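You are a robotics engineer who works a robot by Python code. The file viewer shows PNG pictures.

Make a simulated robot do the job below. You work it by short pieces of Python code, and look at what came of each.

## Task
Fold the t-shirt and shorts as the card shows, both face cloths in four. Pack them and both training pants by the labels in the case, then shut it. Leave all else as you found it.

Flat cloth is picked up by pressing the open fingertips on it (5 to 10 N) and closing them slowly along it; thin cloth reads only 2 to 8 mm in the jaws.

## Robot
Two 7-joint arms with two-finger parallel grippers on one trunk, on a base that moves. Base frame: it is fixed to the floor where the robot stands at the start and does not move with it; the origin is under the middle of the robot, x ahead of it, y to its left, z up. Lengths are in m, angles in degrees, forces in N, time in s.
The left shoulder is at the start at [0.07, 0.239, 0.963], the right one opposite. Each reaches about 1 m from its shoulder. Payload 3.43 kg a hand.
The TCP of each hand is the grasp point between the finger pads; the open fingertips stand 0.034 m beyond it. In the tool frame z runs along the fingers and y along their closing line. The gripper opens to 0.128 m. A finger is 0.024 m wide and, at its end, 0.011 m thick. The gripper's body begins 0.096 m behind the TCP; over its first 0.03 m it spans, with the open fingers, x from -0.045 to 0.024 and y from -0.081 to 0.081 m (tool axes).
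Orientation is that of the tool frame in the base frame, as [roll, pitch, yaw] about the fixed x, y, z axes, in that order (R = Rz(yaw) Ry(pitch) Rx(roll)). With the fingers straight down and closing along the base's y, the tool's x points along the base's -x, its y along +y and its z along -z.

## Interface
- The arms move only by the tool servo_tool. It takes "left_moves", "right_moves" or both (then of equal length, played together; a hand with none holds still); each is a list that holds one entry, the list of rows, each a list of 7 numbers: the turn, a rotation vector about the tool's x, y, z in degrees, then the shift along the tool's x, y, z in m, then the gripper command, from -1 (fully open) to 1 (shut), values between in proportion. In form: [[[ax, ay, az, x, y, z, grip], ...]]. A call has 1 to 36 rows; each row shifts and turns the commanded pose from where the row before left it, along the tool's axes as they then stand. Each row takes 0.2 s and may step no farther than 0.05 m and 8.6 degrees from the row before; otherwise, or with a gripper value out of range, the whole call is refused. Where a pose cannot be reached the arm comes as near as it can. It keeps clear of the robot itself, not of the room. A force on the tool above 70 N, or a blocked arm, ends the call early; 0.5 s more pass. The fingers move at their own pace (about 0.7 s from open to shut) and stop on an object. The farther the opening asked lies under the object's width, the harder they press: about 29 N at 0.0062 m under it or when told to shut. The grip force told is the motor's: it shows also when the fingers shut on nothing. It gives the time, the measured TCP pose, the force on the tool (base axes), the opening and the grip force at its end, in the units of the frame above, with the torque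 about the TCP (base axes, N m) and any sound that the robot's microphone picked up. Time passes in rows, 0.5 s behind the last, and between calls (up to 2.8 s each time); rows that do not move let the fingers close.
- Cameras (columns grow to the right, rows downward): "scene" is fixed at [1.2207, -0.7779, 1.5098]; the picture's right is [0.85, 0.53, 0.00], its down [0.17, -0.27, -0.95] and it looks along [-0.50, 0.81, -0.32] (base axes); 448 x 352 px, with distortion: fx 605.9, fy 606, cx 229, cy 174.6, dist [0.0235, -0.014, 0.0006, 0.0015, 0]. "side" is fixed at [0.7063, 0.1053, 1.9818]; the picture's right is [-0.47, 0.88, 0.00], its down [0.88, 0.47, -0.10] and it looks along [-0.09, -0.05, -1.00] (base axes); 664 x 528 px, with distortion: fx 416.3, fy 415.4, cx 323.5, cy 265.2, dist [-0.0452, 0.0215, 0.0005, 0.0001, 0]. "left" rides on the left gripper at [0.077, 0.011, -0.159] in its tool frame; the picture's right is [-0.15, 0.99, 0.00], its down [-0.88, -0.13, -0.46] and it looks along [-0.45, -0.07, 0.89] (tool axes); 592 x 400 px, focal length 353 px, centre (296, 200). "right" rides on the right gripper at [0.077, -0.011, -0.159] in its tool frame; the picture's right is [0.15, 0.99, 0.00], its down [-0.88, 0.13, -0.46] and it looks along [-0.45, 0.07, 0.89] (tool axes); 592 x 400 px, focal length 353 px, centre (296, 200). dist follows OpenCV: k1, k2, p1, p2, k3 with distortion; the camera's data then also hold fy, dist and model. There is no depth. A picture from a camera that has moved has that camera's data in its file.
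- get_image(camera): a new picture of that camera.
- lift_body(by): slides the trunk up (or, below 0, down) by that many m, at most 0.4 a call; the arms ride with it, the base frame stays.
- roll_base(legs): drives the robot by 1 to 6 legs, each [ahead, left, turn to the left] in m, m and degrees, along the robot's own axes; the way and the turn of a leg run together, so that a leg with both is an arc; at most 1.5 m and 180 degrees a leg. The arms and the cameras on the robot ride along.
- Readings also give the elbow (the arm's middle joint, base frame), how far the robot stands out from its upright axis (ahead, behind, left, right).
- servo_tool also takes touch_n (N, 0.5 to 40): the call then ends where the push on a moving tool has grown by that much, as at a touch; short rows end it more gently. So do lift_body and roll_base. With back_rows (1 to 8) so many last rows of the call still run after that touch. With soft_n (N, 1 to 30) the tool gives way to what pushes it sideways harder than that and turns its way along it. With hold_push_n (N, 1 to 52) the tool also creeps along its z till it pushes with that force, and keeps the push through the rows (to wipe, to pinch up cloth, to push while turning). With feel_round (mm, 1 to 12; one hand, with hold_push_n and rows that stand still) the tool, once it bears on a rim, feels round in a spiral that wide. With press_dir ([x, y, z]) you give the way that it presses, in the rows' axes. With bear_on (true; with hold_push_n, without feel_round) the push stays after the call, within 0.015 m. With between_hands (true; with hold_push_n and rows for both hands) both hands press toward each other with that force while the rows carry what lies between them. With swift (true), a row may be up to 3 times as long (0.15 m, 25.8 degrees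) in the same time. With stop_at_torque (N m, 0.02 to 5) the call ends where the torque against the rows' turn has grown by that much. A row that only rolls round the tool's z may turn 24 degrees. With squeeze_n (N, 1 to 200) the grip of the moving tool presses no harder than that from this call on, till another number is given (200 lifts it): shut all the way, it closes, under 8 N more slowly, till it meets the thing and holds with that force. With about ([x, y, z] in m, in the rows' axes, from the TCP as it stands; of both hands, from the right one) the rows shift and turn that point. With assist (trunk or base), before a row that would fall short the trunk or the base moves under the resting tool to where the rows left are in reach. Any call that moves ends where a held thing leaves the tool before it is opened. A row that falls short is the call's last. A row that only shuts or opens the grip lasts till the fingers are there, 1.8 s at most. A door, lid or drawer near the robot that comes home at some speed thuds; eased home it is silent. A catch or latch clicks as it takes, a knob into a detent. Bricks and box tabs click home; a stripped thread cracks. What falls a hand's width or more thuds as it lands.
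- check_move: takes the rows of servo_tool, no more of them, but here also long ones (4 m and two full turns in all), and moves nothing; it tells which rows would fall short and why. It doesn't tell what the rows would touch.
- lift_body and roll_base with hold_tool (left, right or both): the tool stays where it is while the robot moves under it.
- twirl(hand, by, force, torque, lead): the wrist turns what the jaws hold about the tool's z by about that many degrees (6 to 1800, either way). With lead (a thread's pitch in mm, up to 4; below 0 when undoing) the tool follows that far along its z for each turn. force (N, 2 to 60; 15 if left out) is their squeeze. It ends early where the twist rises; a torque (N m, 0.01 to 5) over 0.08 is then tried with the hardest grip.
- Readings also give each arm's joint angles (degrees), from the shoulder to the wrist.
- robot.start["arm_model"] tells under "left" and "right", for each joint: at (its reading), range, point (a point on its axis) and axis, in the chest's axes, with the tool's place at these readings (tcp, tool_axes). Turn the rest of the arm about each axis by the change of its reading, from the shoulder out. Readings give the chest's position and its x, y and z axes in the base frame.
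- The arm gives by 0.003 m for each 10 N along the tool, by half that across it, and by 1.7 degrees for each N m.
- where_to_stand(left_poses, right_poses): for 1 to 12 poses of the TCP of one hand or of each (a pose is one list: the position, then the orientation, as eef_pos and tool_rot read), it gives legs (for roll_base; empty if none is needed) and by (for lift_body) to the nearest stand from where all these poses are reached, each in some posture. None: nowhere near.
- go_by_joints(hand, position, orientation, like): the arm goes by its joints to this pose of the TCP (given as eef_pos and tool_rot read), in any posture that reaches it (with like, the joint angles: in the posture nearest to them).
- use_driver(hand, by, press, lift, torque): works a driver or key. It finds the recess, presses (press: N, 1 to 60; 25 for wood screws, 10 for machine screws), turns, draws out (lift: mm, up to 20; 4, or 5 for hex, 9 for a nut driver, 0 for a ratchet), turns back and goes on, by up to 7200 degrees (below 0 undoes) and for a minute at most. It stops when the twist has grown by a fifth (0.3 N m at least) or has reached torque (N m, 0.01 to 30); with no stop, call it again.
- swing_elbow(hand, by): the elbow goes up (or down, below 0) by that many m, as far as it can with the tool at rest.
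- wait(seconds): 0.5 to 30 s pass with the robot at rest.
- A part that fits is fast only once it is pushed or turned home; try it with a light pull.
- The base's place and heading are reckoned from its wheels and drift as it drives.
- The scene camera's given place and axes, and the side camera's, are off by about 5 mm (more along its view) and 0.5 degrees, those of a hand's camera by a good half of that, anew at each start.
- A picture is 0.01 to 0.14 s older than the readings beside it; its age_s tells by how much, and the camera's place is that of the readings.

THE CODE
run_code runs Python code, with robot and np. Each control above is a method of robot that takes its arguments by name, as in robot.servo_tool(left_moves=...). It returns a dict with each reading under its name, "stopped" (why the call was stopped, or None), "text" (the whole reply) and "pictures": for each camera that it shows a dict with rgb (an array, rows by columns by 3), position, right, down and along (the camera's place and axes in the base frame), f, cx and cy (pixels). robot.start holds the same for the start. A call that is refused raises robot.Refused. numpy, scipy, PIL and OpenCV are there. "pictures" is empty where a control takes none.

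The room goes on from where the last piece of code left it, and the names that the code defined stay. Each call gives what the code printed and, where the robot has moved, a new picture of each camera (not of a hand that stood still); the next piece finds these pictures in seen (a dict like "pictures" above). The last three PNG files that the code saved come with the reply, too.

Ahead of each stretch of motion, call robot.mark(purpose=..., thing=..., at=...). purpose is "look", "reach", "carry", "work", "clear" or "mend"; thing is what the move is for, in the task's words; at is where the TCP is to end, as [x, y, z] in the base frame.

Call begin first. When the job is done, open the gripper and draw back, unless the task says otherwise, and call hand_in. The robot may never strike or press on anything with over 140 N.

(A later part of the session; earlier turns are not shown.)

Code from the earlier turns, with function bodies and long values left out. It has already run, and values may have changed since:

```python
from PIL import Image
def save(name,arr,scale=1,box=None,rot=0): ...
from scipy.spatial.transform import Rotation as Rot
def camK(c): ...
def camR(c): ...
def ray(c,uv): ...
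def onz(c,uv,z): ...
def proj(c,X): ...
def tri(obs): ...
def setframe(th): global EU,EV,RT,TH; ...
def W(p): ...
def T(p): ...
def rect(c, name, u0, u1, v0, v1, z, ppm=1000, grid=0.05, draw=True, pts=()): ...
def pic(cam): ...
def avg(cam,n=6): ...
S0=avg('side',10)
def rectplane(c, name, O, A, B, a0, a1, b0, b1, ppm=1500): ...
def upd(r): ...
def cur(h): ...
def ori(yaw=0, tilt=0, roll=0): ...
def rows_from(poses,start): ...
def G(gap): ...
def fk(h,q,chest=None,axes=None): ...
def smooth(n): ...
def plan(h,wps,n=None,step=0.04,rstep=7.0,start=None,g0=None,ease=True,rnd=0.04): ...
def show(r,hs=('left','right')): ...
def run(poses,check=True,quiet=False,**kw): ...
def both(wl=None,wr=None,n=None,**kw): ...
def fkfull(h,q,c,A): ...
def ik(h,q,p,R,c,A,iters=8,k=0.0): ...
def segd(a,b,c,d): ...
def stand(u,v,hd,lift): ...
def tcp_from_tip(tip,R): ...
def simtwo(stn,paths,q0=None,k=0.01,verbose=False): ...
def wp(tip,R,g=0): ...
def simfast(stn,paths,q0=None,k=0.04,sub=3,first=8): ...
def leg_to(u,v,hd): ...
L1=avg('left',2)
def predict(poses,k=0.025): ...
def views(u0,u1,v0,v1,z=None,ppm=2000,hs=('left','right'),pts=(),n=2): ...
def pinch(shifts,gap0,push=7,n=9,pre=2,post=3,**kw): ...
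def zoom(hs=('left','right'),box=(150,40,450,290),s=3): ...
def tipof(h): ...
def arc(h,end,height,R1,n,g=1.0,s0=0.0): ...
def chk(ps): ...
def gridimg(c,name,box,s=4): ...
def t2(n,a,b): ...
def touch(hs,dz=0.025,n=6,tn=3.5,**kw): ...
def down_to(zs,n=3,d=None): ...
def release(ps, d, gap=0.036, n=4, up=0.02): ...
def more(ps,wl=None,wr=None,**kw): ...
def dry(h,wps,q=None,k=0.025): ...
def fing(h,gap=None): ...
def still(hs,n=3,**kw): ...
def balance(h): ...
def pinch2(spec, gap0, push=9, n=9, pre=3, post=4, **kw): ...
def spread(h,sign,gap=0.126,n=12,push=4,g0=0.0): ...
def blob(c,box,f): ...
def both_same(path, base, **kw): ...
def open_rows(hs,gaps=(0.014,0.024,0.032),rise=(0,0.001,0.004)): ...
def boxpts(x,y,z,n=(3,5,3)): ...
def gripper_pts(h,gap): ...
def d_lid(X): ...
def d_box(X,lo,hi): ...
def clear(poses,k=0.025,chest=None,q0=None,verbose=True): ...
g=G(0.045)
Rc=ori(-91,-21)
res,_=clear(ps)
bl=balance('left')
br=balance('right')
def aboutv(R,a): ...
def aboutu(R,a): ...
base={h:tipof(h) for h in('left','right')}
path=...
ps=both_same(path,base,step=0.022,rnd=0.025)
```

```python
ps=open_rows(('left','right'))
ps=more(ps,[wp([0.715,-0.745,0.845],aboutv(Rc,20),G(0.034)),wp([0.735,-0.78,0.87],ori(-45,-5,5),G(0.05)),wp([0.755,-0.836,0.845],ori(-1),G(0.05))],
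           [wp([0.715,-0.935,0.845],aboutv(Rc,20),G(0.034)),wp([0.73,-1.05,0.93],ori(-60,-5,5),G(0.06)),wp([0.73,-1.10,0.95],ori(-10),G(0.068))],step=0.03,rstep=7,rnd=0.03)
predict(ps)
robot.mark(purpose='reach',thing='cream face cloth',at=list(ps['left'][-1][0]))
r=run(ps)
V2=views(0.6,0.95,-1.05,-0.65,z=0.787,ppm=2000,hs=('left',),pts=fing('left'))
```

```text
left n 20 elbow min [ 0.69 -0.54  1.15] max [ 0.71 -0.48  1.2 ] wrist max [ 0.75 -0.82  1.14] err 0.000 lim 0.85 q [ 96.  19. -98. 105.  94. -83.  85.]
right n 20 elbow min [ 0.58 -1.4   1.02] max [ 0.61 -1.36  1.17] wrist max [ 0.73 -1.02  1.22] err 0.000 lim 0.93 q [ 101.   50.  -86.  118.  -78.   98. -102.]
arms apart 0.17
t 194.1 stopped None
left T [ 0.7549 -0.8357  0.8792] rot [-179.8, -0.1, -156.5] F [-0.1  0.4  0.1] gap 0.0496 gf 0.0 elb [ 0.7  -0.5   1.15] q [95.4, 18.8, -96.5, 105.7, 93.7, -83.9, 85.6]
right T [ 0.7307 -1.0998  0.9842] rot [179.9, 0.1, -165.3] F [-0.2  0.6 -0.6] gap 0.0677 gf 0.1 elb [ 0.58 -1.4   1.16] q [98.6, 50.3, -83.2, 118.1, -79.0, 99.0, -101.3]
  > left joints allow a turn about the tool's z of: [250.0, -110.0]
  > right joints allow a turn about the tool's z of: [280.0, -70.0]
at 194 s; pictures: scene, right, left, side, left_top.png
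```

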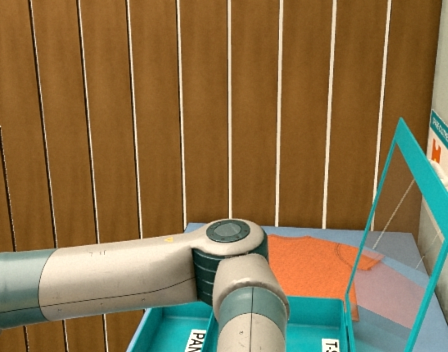

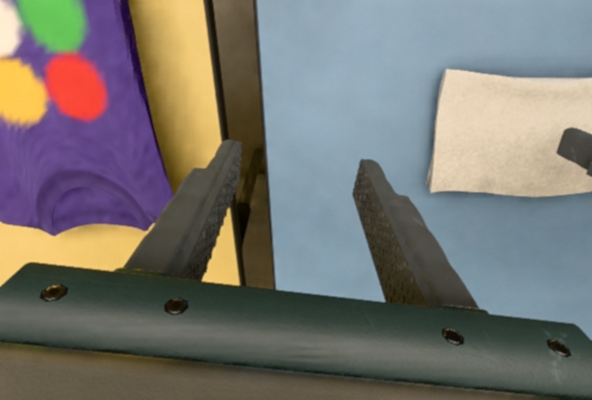

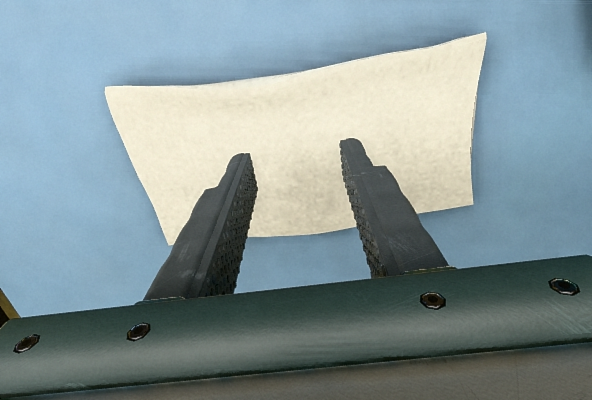

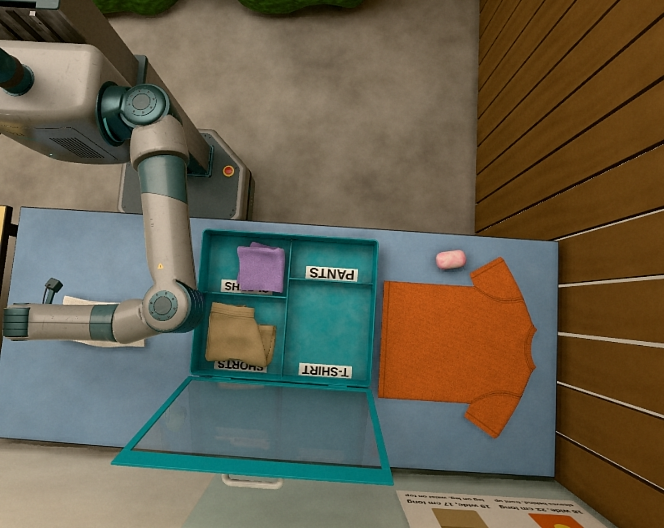

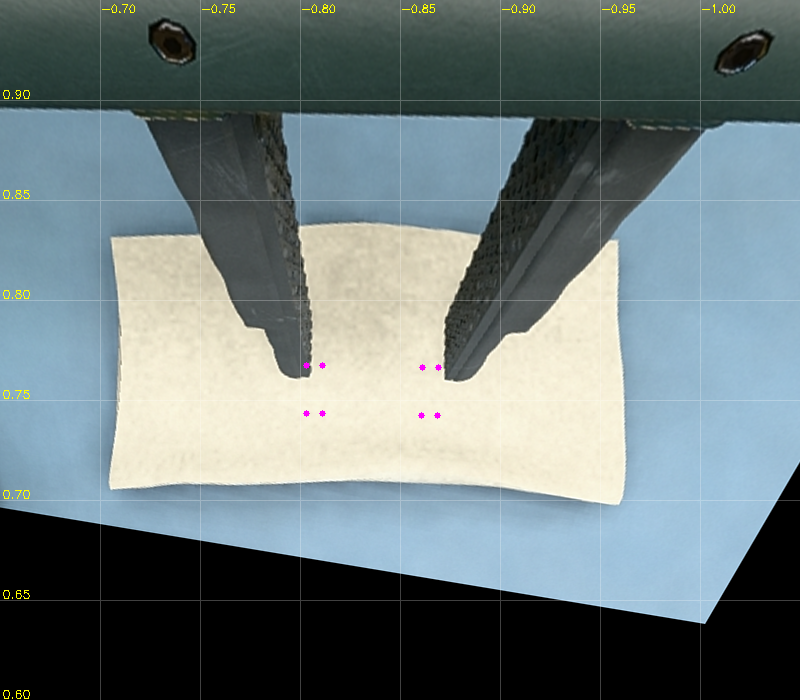

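```python
g=G(0.05)
robot.mark(purpose='work',thing='cream face cloth',at=list(W([0.76,-0.834,0.821])))
r=run(both([wp([0.76,-0.834,0.7905],ori(-1),g)],n=4),quiet=True)
still(['left'],4,hold_push_n=8); b=np.clip(balance('left'),-1,1)
r=pinch2({'left':([0,0,0],0.6*b,0.6*b)},0.05,push=9,n=9,pre=1,post=5)
zoom(('left',),box=(0,0,592,290),s=2)
psA=both([wp([0.75,-0.825,0.90],ori(-1),1),wp([0.68,-0.68,0.98],ori(0,-2),1),wp([0.58,-0.40,0.98],ori(0,-4,5),1),wp([0.57,-0.345,0.93],ori(0,-4,15),1)],step=0.033,rnd=0.05)
psB=more(psA,[wp([0.57,-0.35,0.897],ori(0,-4,22),1),wp([0.57,-0.435,0.878],ori(0,-5,22),1),wp([0.57,-0.505,0.813],ori(0,-5,8),1)],step=0.016,rstep=4,rnd=0.02)
clear(psB); predict(psB)
```

```text
left F tool [ 1.   0.7 -7.7] load centre y -0.0068 of +-0.0288, x -0.0196 tool y in table [ 0.016  1.    -0.   ] z 0.8207
t 206.0 stopped None
left T [ 0.7604 -0.8339  0.8208] rot [-179.9, 0.3, -156.5] F [-0.7  0.6  8.2] gap 0.0078 gf 13.5 elb [ 0.7  -0.5   1.11] q [90.5, 18.5, -99.9, 104.3, 87.7, -80.3, 85.1]
  > left joints allow a turn about the tool's z of: [250.0, -90.0]
left {'case': (0.018, 'hand', 38)} [ 85  68 -92 143  86 -97  75] elb [ 0.48 -0.23  1.1 ]
left n 39 elbow min [ 0.35 -0.5   1.1 ] max [ 0.7  -0.18  1.21] wrist max [ 0.76 -0.41  1.25] err 0.000 lim 0.99 q [ 85.  68. -92. 143.  86. -97.  75.]
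arms apart 0.27
at 206 s; pictures: scene, left, side, zoom.png
```

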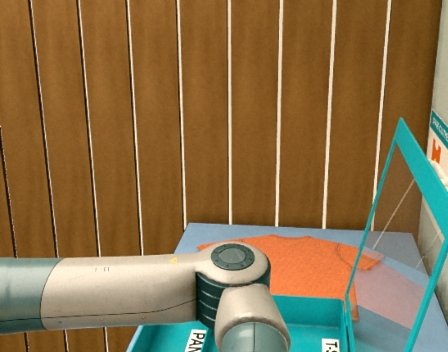

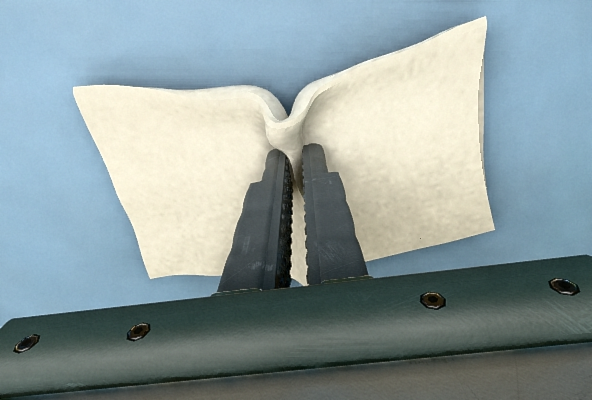

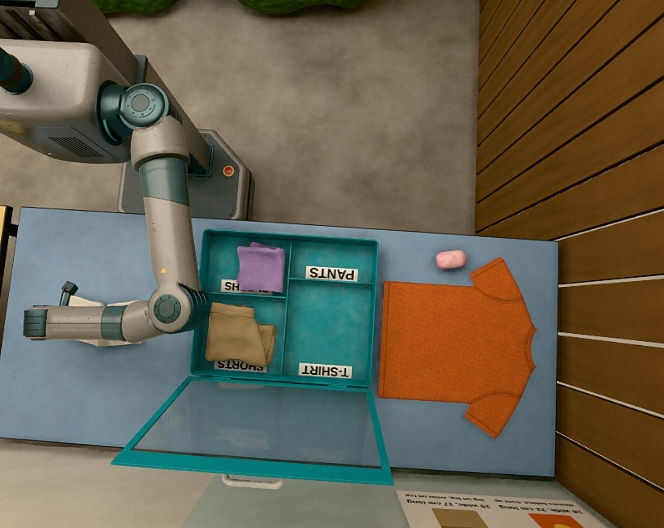

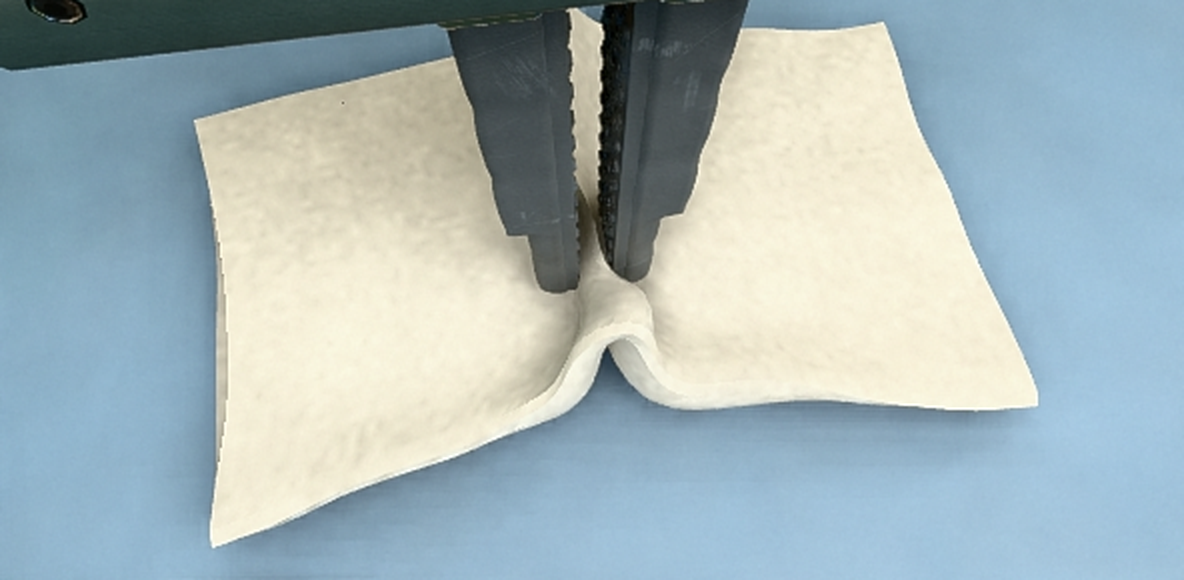

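```python
robot.mark(purpose='carry',thing='cream face cloth',at=list(W([0.57,-0.505,0.845])))
r=run(both([wp([0.755,-0.83,0.88],ori(-1),1),wp([0.735,-0.795,0.925],ori(-1),1)],step=0.03,rnd=0.03))
zoom(('left','right'),box=(0,0,592,290),s=1.6)
```

```text
t 208.4 stopped None
left T [ 0.7348 -0.7939  0.9541] rot [179.9, -0.2, -156.5] F [ 0.1 -0.6 -1.2] gap 0.0067 gf 9.7 elb [ 0.68 -0.46  1.19] q [101.4, 24.7, -92.3, 111.5, 100.6, -88.7, 85.6]
  > left joints allow a turn about the tool's z of: [260.0, -90.0]
at 209 s; pictures: scene, left, side, zoom.png
```

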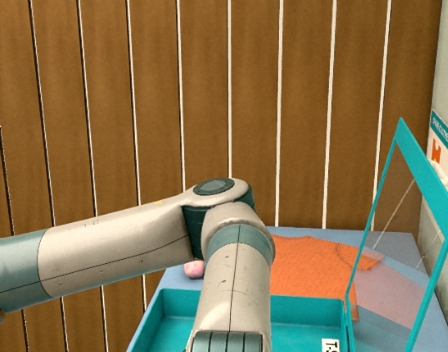

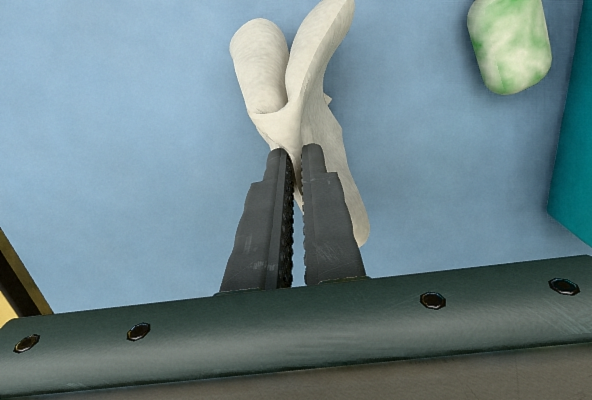

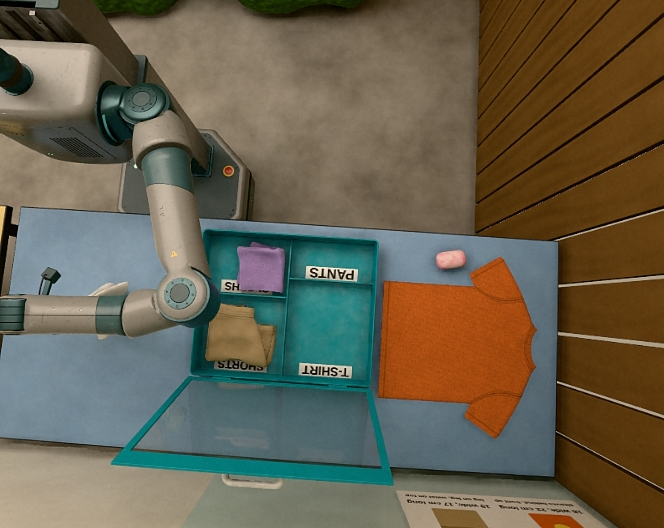

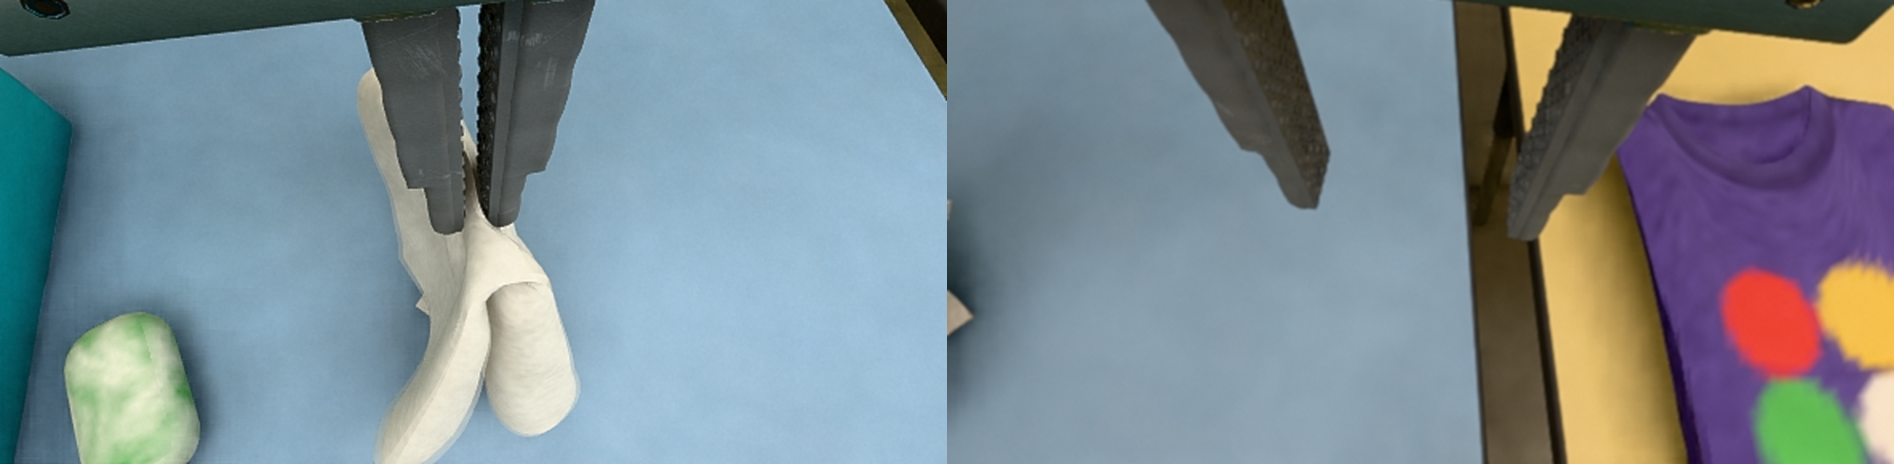

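```python
LV=avg('left',1); SV=avg('side',4); RV=avg('right',2)
gridimg(LV,'l.png',(200,0,400,260),4); gridimg(SV,'s.png',(60,260,160,360),9); gridimg(RV,'r.png',(472,100,592,290),4)
X,e=tri([(LV,(332,99)),(RV,(576,92))]); print(T(X),e)
print(T(LV['position']),T(RV['position']))
```

```text
[ 0.7439 -0.753   0.6936] [array([-0.3, -1.9]), array([-0.3,  1.8])]
[ 0.6592 -0.7817  1.1122] [ 0.6515 -1.0979  1.143 ]
at 210 s; pictures: l.png, s.png, r.png
```

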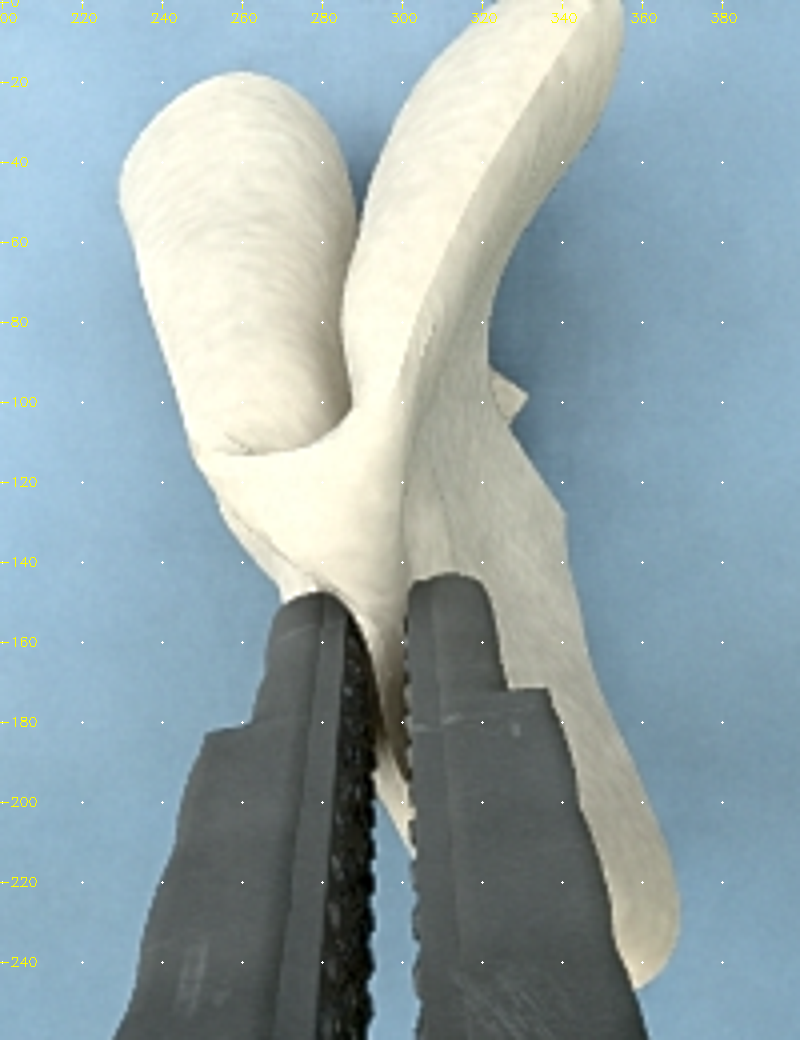

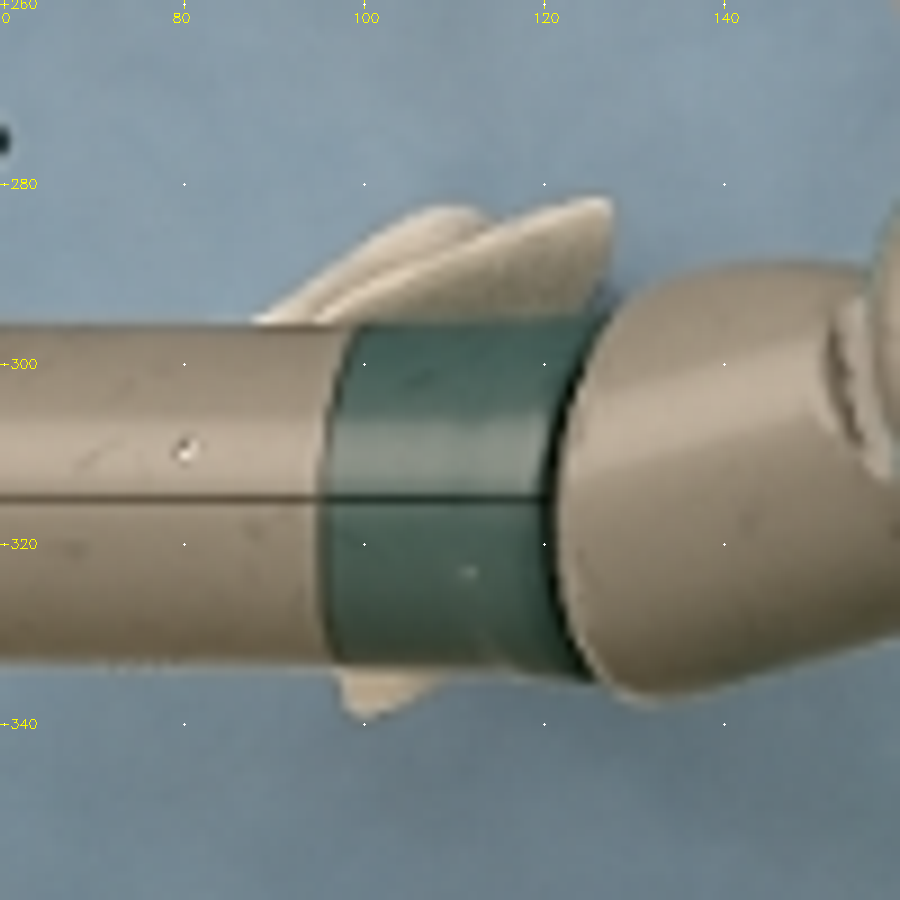

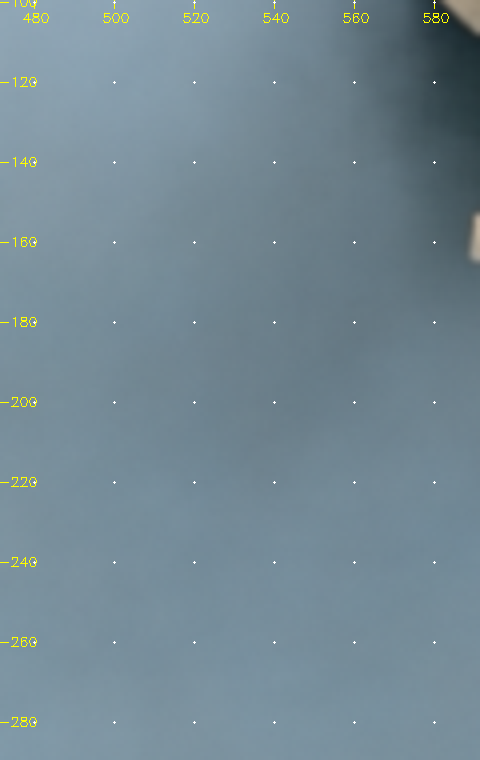

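```python
ps=both(None,[wp([0.77,-1.03,0.88],ori(0,0,50),G(0.068))],step=0.035,rstep=7)
predict(ps)
robot.mark(purpose='look',thing='cream face cloth',at=list(ps['right'][-1][0]))
r=run(ps)
RV=avg('right',3)
rectplane(RV,'r.png',W([0,-0.795,0]),EU,np.array([0,0,-1.]),0.58,0.92,-0.98,-0.72,2600);
```

```text
right n 9 elbow min [ 0.51 -1.45  1.04] max [ 0.57 -1.4   1.15] wrist max [ 0.77 -1.11  1.21] err 0.000 lim 0.85 q [  69.   61.  -71.  107.  -60.   60. -145.]
arms apart 0.27
t 212.1 stopped None
right T [ 0.7696 -1.056   0.9023] rot [130.3, -0.2, -155.6] F [ 1.2  1.3 -0.1] gap 0.0677 gf 0.1 elb [ 0.51 -1.45  1.04] q [69.3, 61.3, -71.7, 107.8, -60.5, 60.0, -145.2]
  > right joints allow a turn about the tool's z of: [360.0, -30.0]
at 212 s; pictures: scene, right, side, r.png
```

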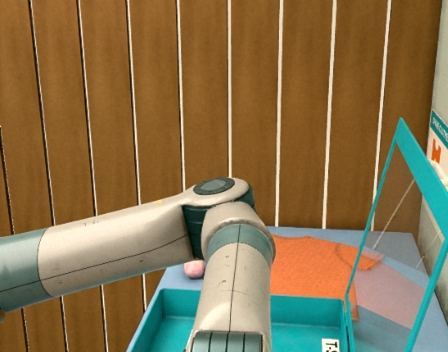

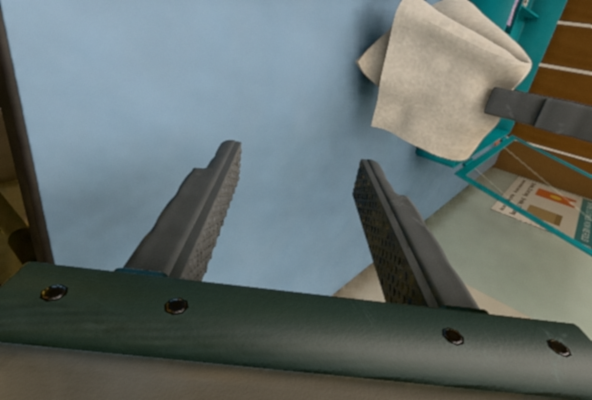

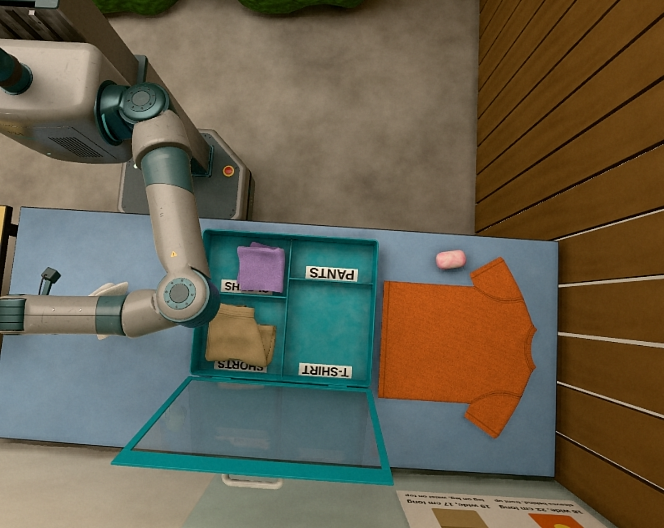

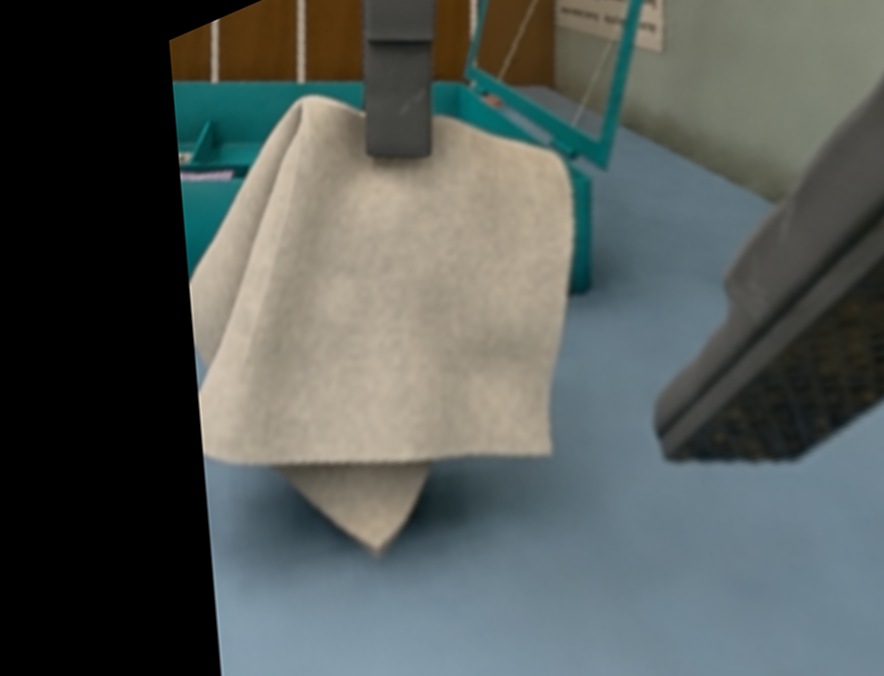

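```python
ps=both([wp([0.745,-0.795,0.955],ori(-1,-38),1)],step=0.02,rstep=5)
clear(ps); predict(ps)
robot.mark(purpose='mend',thing='cream face cloth',at=list(ps['left'][-1][0]))
r=run(ps)
RV=avg('right',3)
rectplane(RV,'r.png',W([0,-0.795,0]),EU,np.array([0,0,-1.]),0.58,0.92,-1.02,-0.72,2600);
```

```text
left {} [  95   15  -91   73  128 -111   64] elb [ 0.71 -0.53  1.15]
left n 9 elbow min [ 0.68 -0.53  1.15] max [ 0.71 -0.46  1.19] wrist max [ 0.91 -0.79  1.19] err 0.000 lim 0.97 q [  95.   15.  -91.   73.  128. -111.   64.]
arms apart 0.27
t 214.3 stopped None
left T [ 0.7654 -0.7961  0.9825] rot [-179.8, -37.7, -156.4] F [-0.2  1.1  0. ] gap 0.0063 gf 10.4 elb [ 0.7  -0.53  1.17] q [97.5, 15.5, -94.6, 74.2, 130.7, -108.4, 63.1]
  > left joints allow a turn about the tool's z of: [240.0, -130.0]
at 215 s; pictures: scene, left, side, r.png
```

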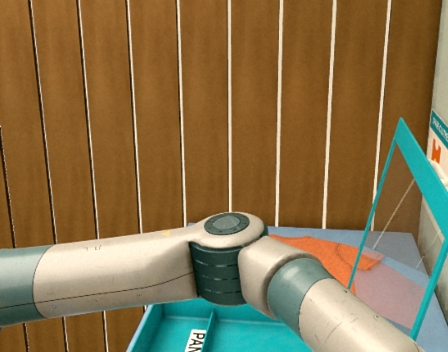

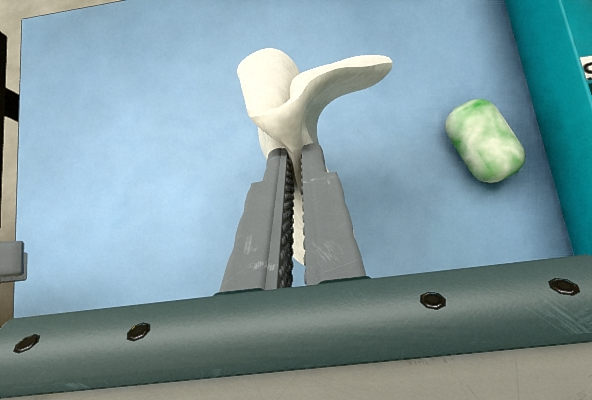

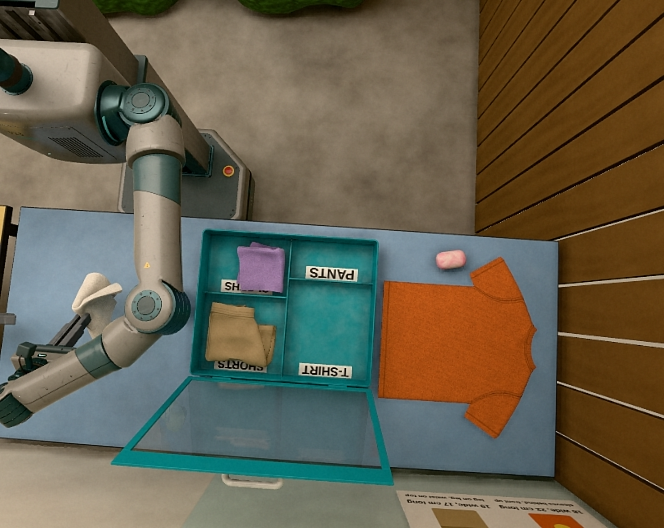

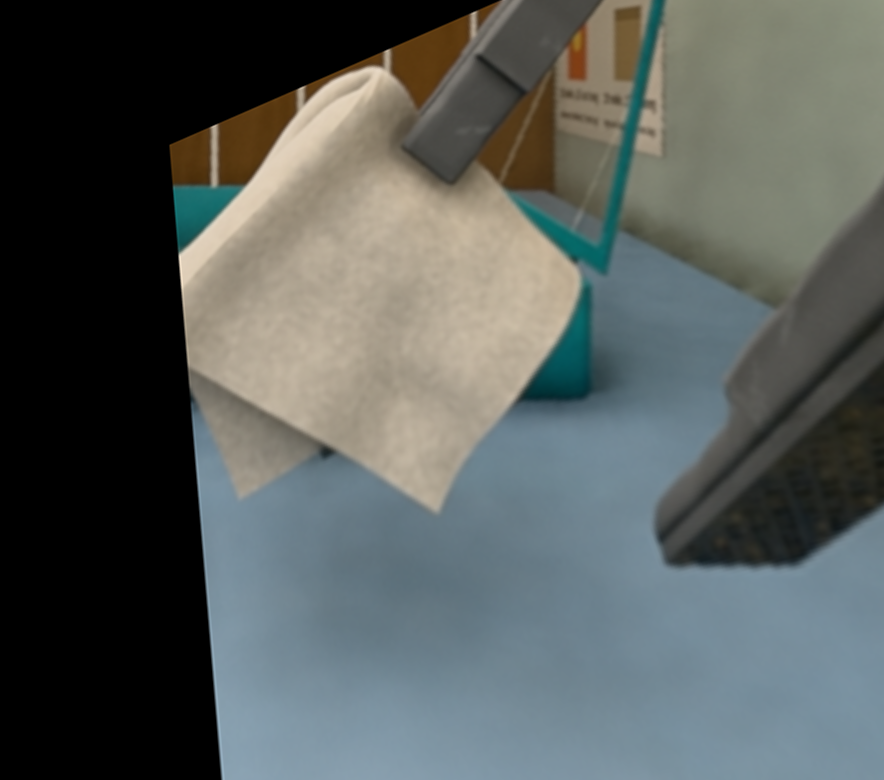

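```python
for tl,u,z in[(-60,0.76,0.95),(-70,0.76,0.95),(-70,0.74,0.93)]:
    ps=both([wp([u,-0.795,z],ori(-1,tl),1)],step=0.02,rstep=5)
    print(tl,chk(ps)); clear(ps)
for yw in(-40,-60):
    ps=both([wp([0.76,-0.795,0.95],ori(yw,-70),1)],step=0.02,rstep=5); print(yw,chk(ps)); predict(ps)
for yw in(40,60):
    ps=both([wp([0.76,-0.795,0.95],ori(yw,-70),1)],step=0.02,rstep=5); print(yw,chk(ps)); clear(ps)
```

```text
-60 left hand would fall short: row 6 (row 6: joint 5, 6 at its end (1 is at the shoulder); short by 0.004 m and 2.0 degrees; no clear posture reaches the last pose from here; it does with the base 0.1 m ahead and 0.0 to the left; it does with the tool turned by [6.0, -14.0, 0.0] degrees about the base axes; with assist the robot looks for a place from which the rows are in reach)
left {'wallB': (0.078, 'wrist', 5), 'err': (np.float64(0.0881), 5)} [  97    2 -117   44  153 -115   44] elb [ 0.71 -0.62  1.15]
-70 left hand would fall short: row 6, 7, 8 (row 6: joint 5, 6 at its end (1 is at the shoulder); short by 0.005 m and 4.0 degrees; no clear posture reaches the last pose from here; it does with the base 0.1 m ahead and 0.0 to the left; it does with the tool turned by [-9.0, -4.0, 28.0] degrees about the base axes; with assist the robot looks for a place from which the rows are in reach)
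left {'wallB': (0.05, 'fore', 7), 'err': (np.float64(0.2162), 7)} [  93   -4 -125   25  159 -115   38] elb [ 0.71 -0.67  1.12]
-70 left hand would fall short: row 6, 7, 8 (row 6: joint 5, 6 at its end (1 is at the shoulder); short by 0.005 m and 4.0 degrees; no clear posture reaches the last pose from here; it does with the base 0.1 m ahead and 0.0 to the left; it does with the tool turned by [6.0, -14.0, 0.0] degrees about the base axes; with assist the robot looks for a place from which the rows are in reach)
left {'wallB': (0.074, 'wrist', 7), 'err': (np.float64(0.137), 7)} [  93   -1 -124   39  161 -115   42] elb [ 0.71 -0.64  1.12]
-40 left hand would fall short: row 7, 8, 9, 10, 11 (row 7: joint 3, 5, 6 at its end (1 is at the shoulder); short by 0.004 m and 5.0 degrees; no clear posture reaches the last pose from here; it does with the base 0.1 m ahead and 0.0 to the left and the trunk moved by 0.15; it does with the tool turned by [1.0, -22.0, -20.0] degrees about the base axes; with assist the robot looks for a place from which the rows are in reach)
left n 12 elbow min [ 0.67 -0.79  1.1 ] max [ 0.71 -0.54  1.19] wrist max [ 0.98 -0.81  1.16] err 0.132 lim 1.00 q [  96.  -21. -146.   21.  137. -115.  -10.]
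arms apart 0.24
-60 left hand would fall short: row 9, 10, 11, 12, 13 (row 9: joint 3, 6 at its end (1 is at the shoulder); short by 0.003 m and 4.0 degrees; no clear posture reaches the last pose from here; it does with the base 0.071 m ahead and -0.071 to the left; it does with the tool turned by [-3.0, -11.0, -10.0] degrees about the base axes; with assist the robot looks for a place from which the rows are in reach)
left n 16 elbow min [ 0.67 -0.79  1.16] max [ 0.71 -0.54  1.21] wrist max [ 0.93 -0.81  1.17] err 0.059 lim 1.00 q [ 104.  -23. -147.   44.  136. -115.  -17.]
arms apart 0.19
40 every row is in reach
left {'lid': (0.003, 'fore', 11)} [  78   27  -79   68  148 -100   88] elb [ 0.67 -0.44  1.04]
60 every row is in reach
left {'lid': (-0.005, 'wrist', 14)} [ 73  39 -73  86 145 -78 100] elb [ 0.62 -0.36  1.02]
at 215 s; pictures: scene, side
```

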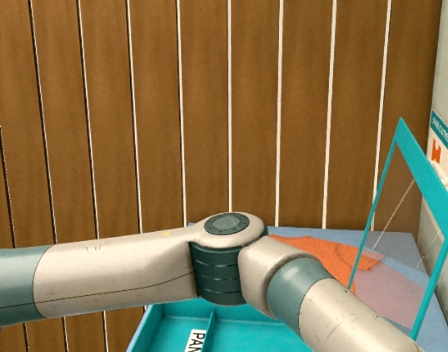

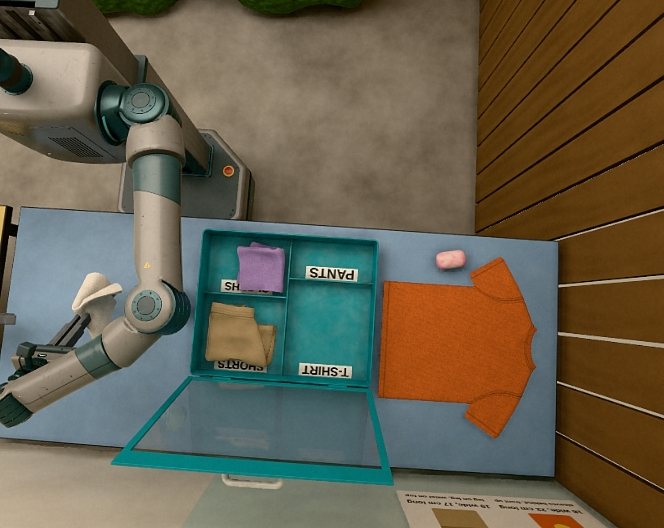

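```python
ps=both([wp([0.75,-0.885,0.945],ori(-1,-8,-8),1),wp([0.75,-0.885,0.912],ori(-1,-3,-18),1),wp([0.75,-0.84,0.878],ori(-1,0,-24),1),wp([0.75,-0.78,0.853],ori(-1,0,-26),1),wp([0.75,-0.71,0.803],ori(-1,0,-26),1)],step=0.018,rstep=5,rnd=0.02)
clear(ps); predict(ps)
robot.mark(purpose='mend',thing='cream face cloth',at=list(ps['left'][-1][0]))
r=run(ps)
V2=views(0.6,0.95,-1.0,-0.6,z=0.79,ppm=2000,pts=fing('left'))
```

```text
left {'case': (0.05, 'hand', 23)} [ 77  50 -84 115  93 -67  61] elb [ 0.58 -0.3   1.05]
left n 24 elbow min [ 0.58 -0.53  1.05] max [ 0.7  -0.3   1.19] wrist max [ 0.9  -0.59  1.21] err 0.000 lim 0.93 q [ 77.  50. -84. 115.  93. -67.  61.]
arms apart 0.19
t 220.3 stopped None
left T [ 0.7503 -0.6941  0.8334] rot [-154.1, 0.0, -156.6] F [ 0.  -0.9 -0.9] gap 0.0063 gf 9.2 elb [ 0.58 -0.3   1.09] q [85.8, 50.3, -95.8, 115.3, 96.1, -59.9, 60.5]
  > left joints allow a turn about the tool's z of: [230.0, -110.0]
at 220 s; pictures: scene, left, side, left_top.png, right_top.png
```

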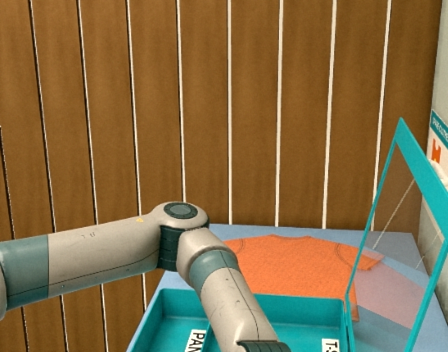

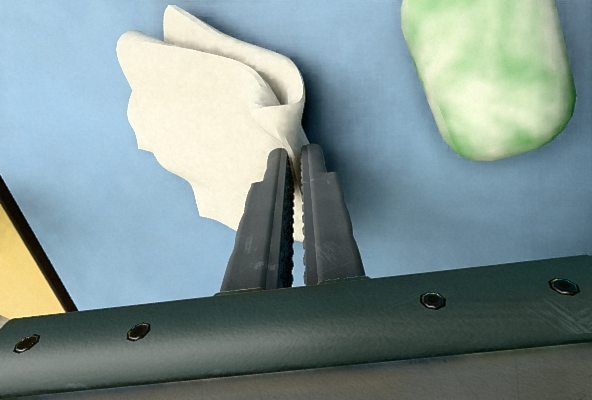

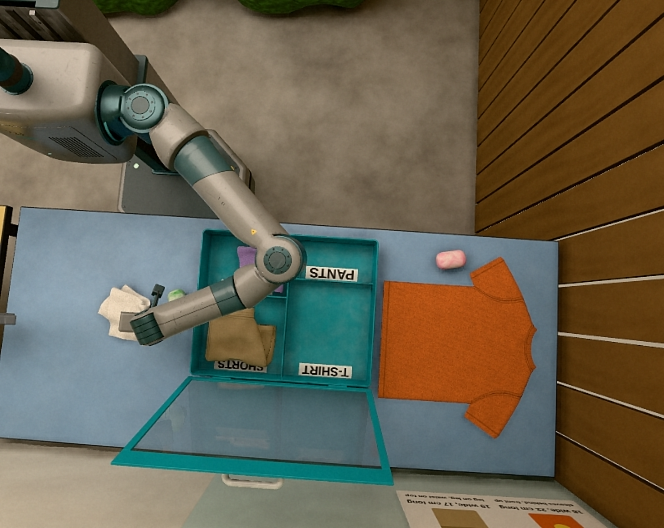

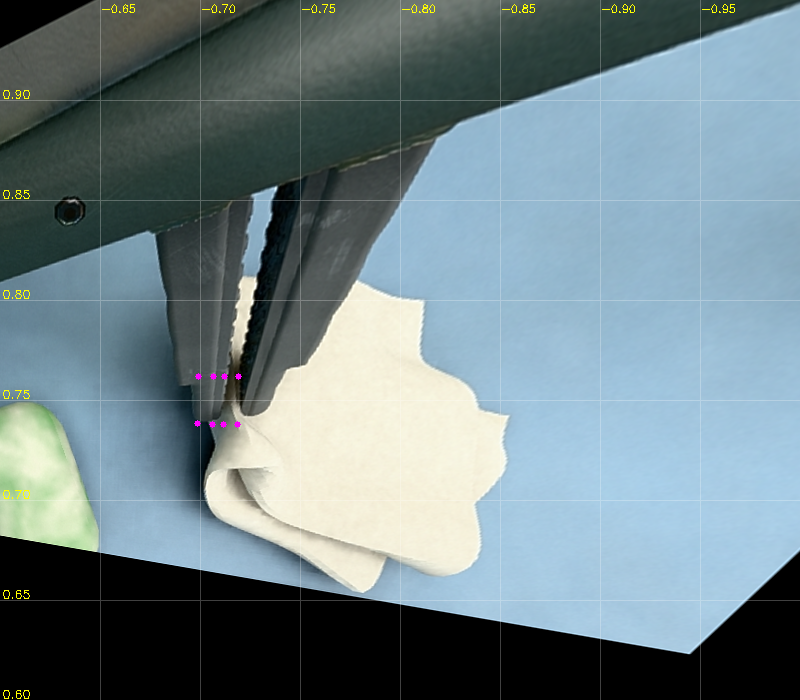

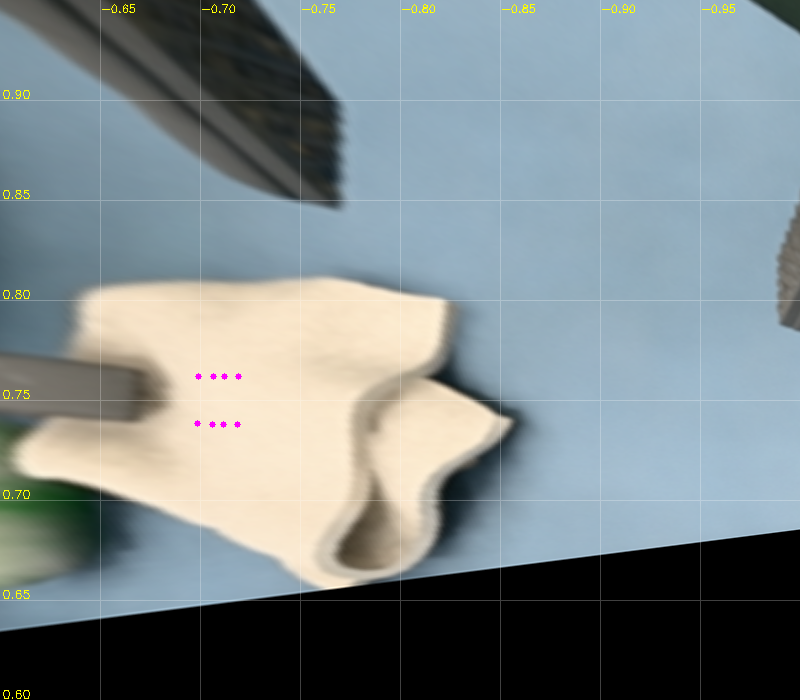

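```python
LV=avg('left',3); RV=avg('right',4); SV=avg('side',6)
def boost(a,lo=150,hi=255):
    return np.clip((a.astype(float)-lo)/(hi-lo)*255,0,255).astype(np.uint8)
im=Image.fromarray(RV['rgb']).crop((380,0,592,220)).resize((1060,1100),Image.BICUBIC).rotate(90,expand=True); im.save('r.png')
c2=dict(LV); c2['rgb']=boost(LV['rgb'],140,250); gridimg(c2,'l.png',(100,0,340,260),4)
c3=dict(SV); c3['rgb']=boost(SV['rgb'],90,240); rect(c3,'top.png',0.6,0.95,-1.0,-0.6,0.79,ppm=2000);
```

```text
at 220 s; pictures: r.png, l.png, top.png
```

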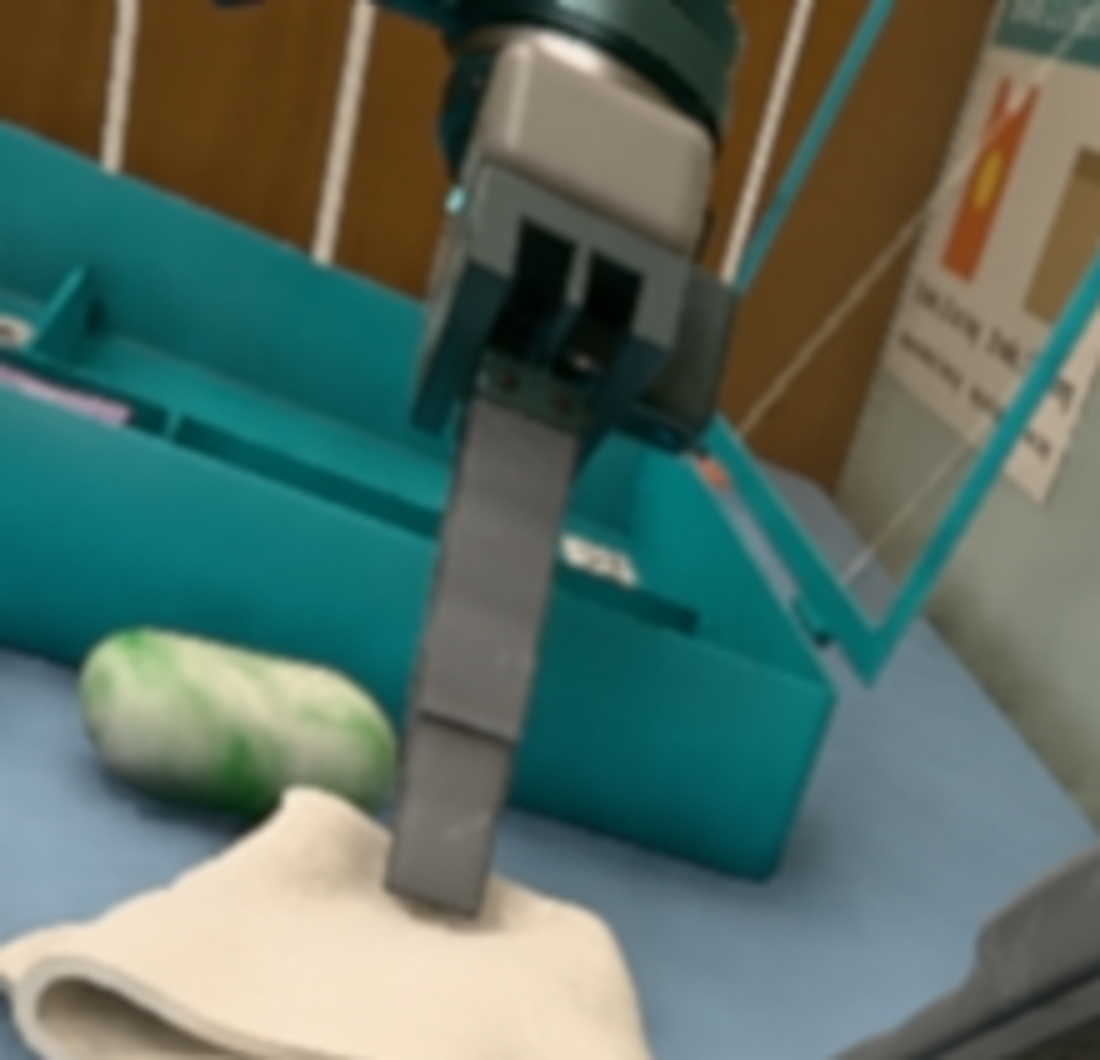

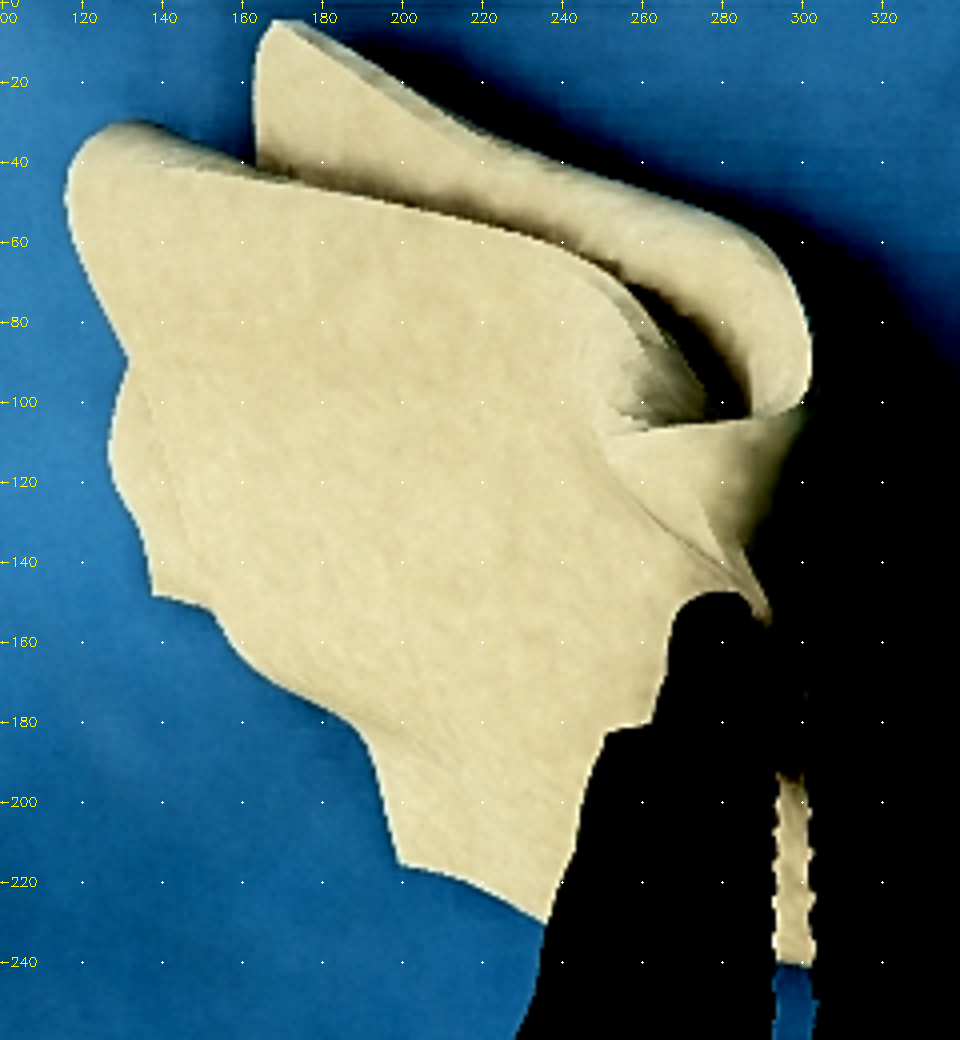

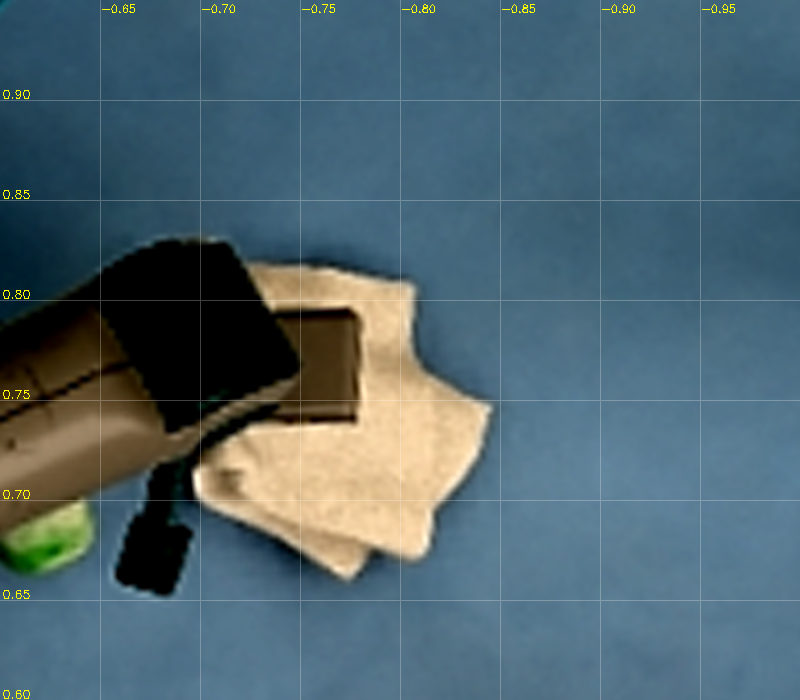

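```python
RV=avg('right',10)
a=RV['rgb'].astype(float); a=np.clip(255*(a/255)**0.75,0,255).astype(np.uint8)
Image.fromarray(a).crop((325,0,475,150)).resize((1050,1050),Image.BICUBIC).rotate(90,expand=True).save('r.png')
print(T(RV['position']),T(LV['position']))
gridimg(RV,'r2.png',(325,0,475,150),7)
```

```text
[ 0.6918 -1.1835  0.9975] [ 0.6756 -0.613   0.9702]
at 220 s; pictures: r.png, r2.png
```

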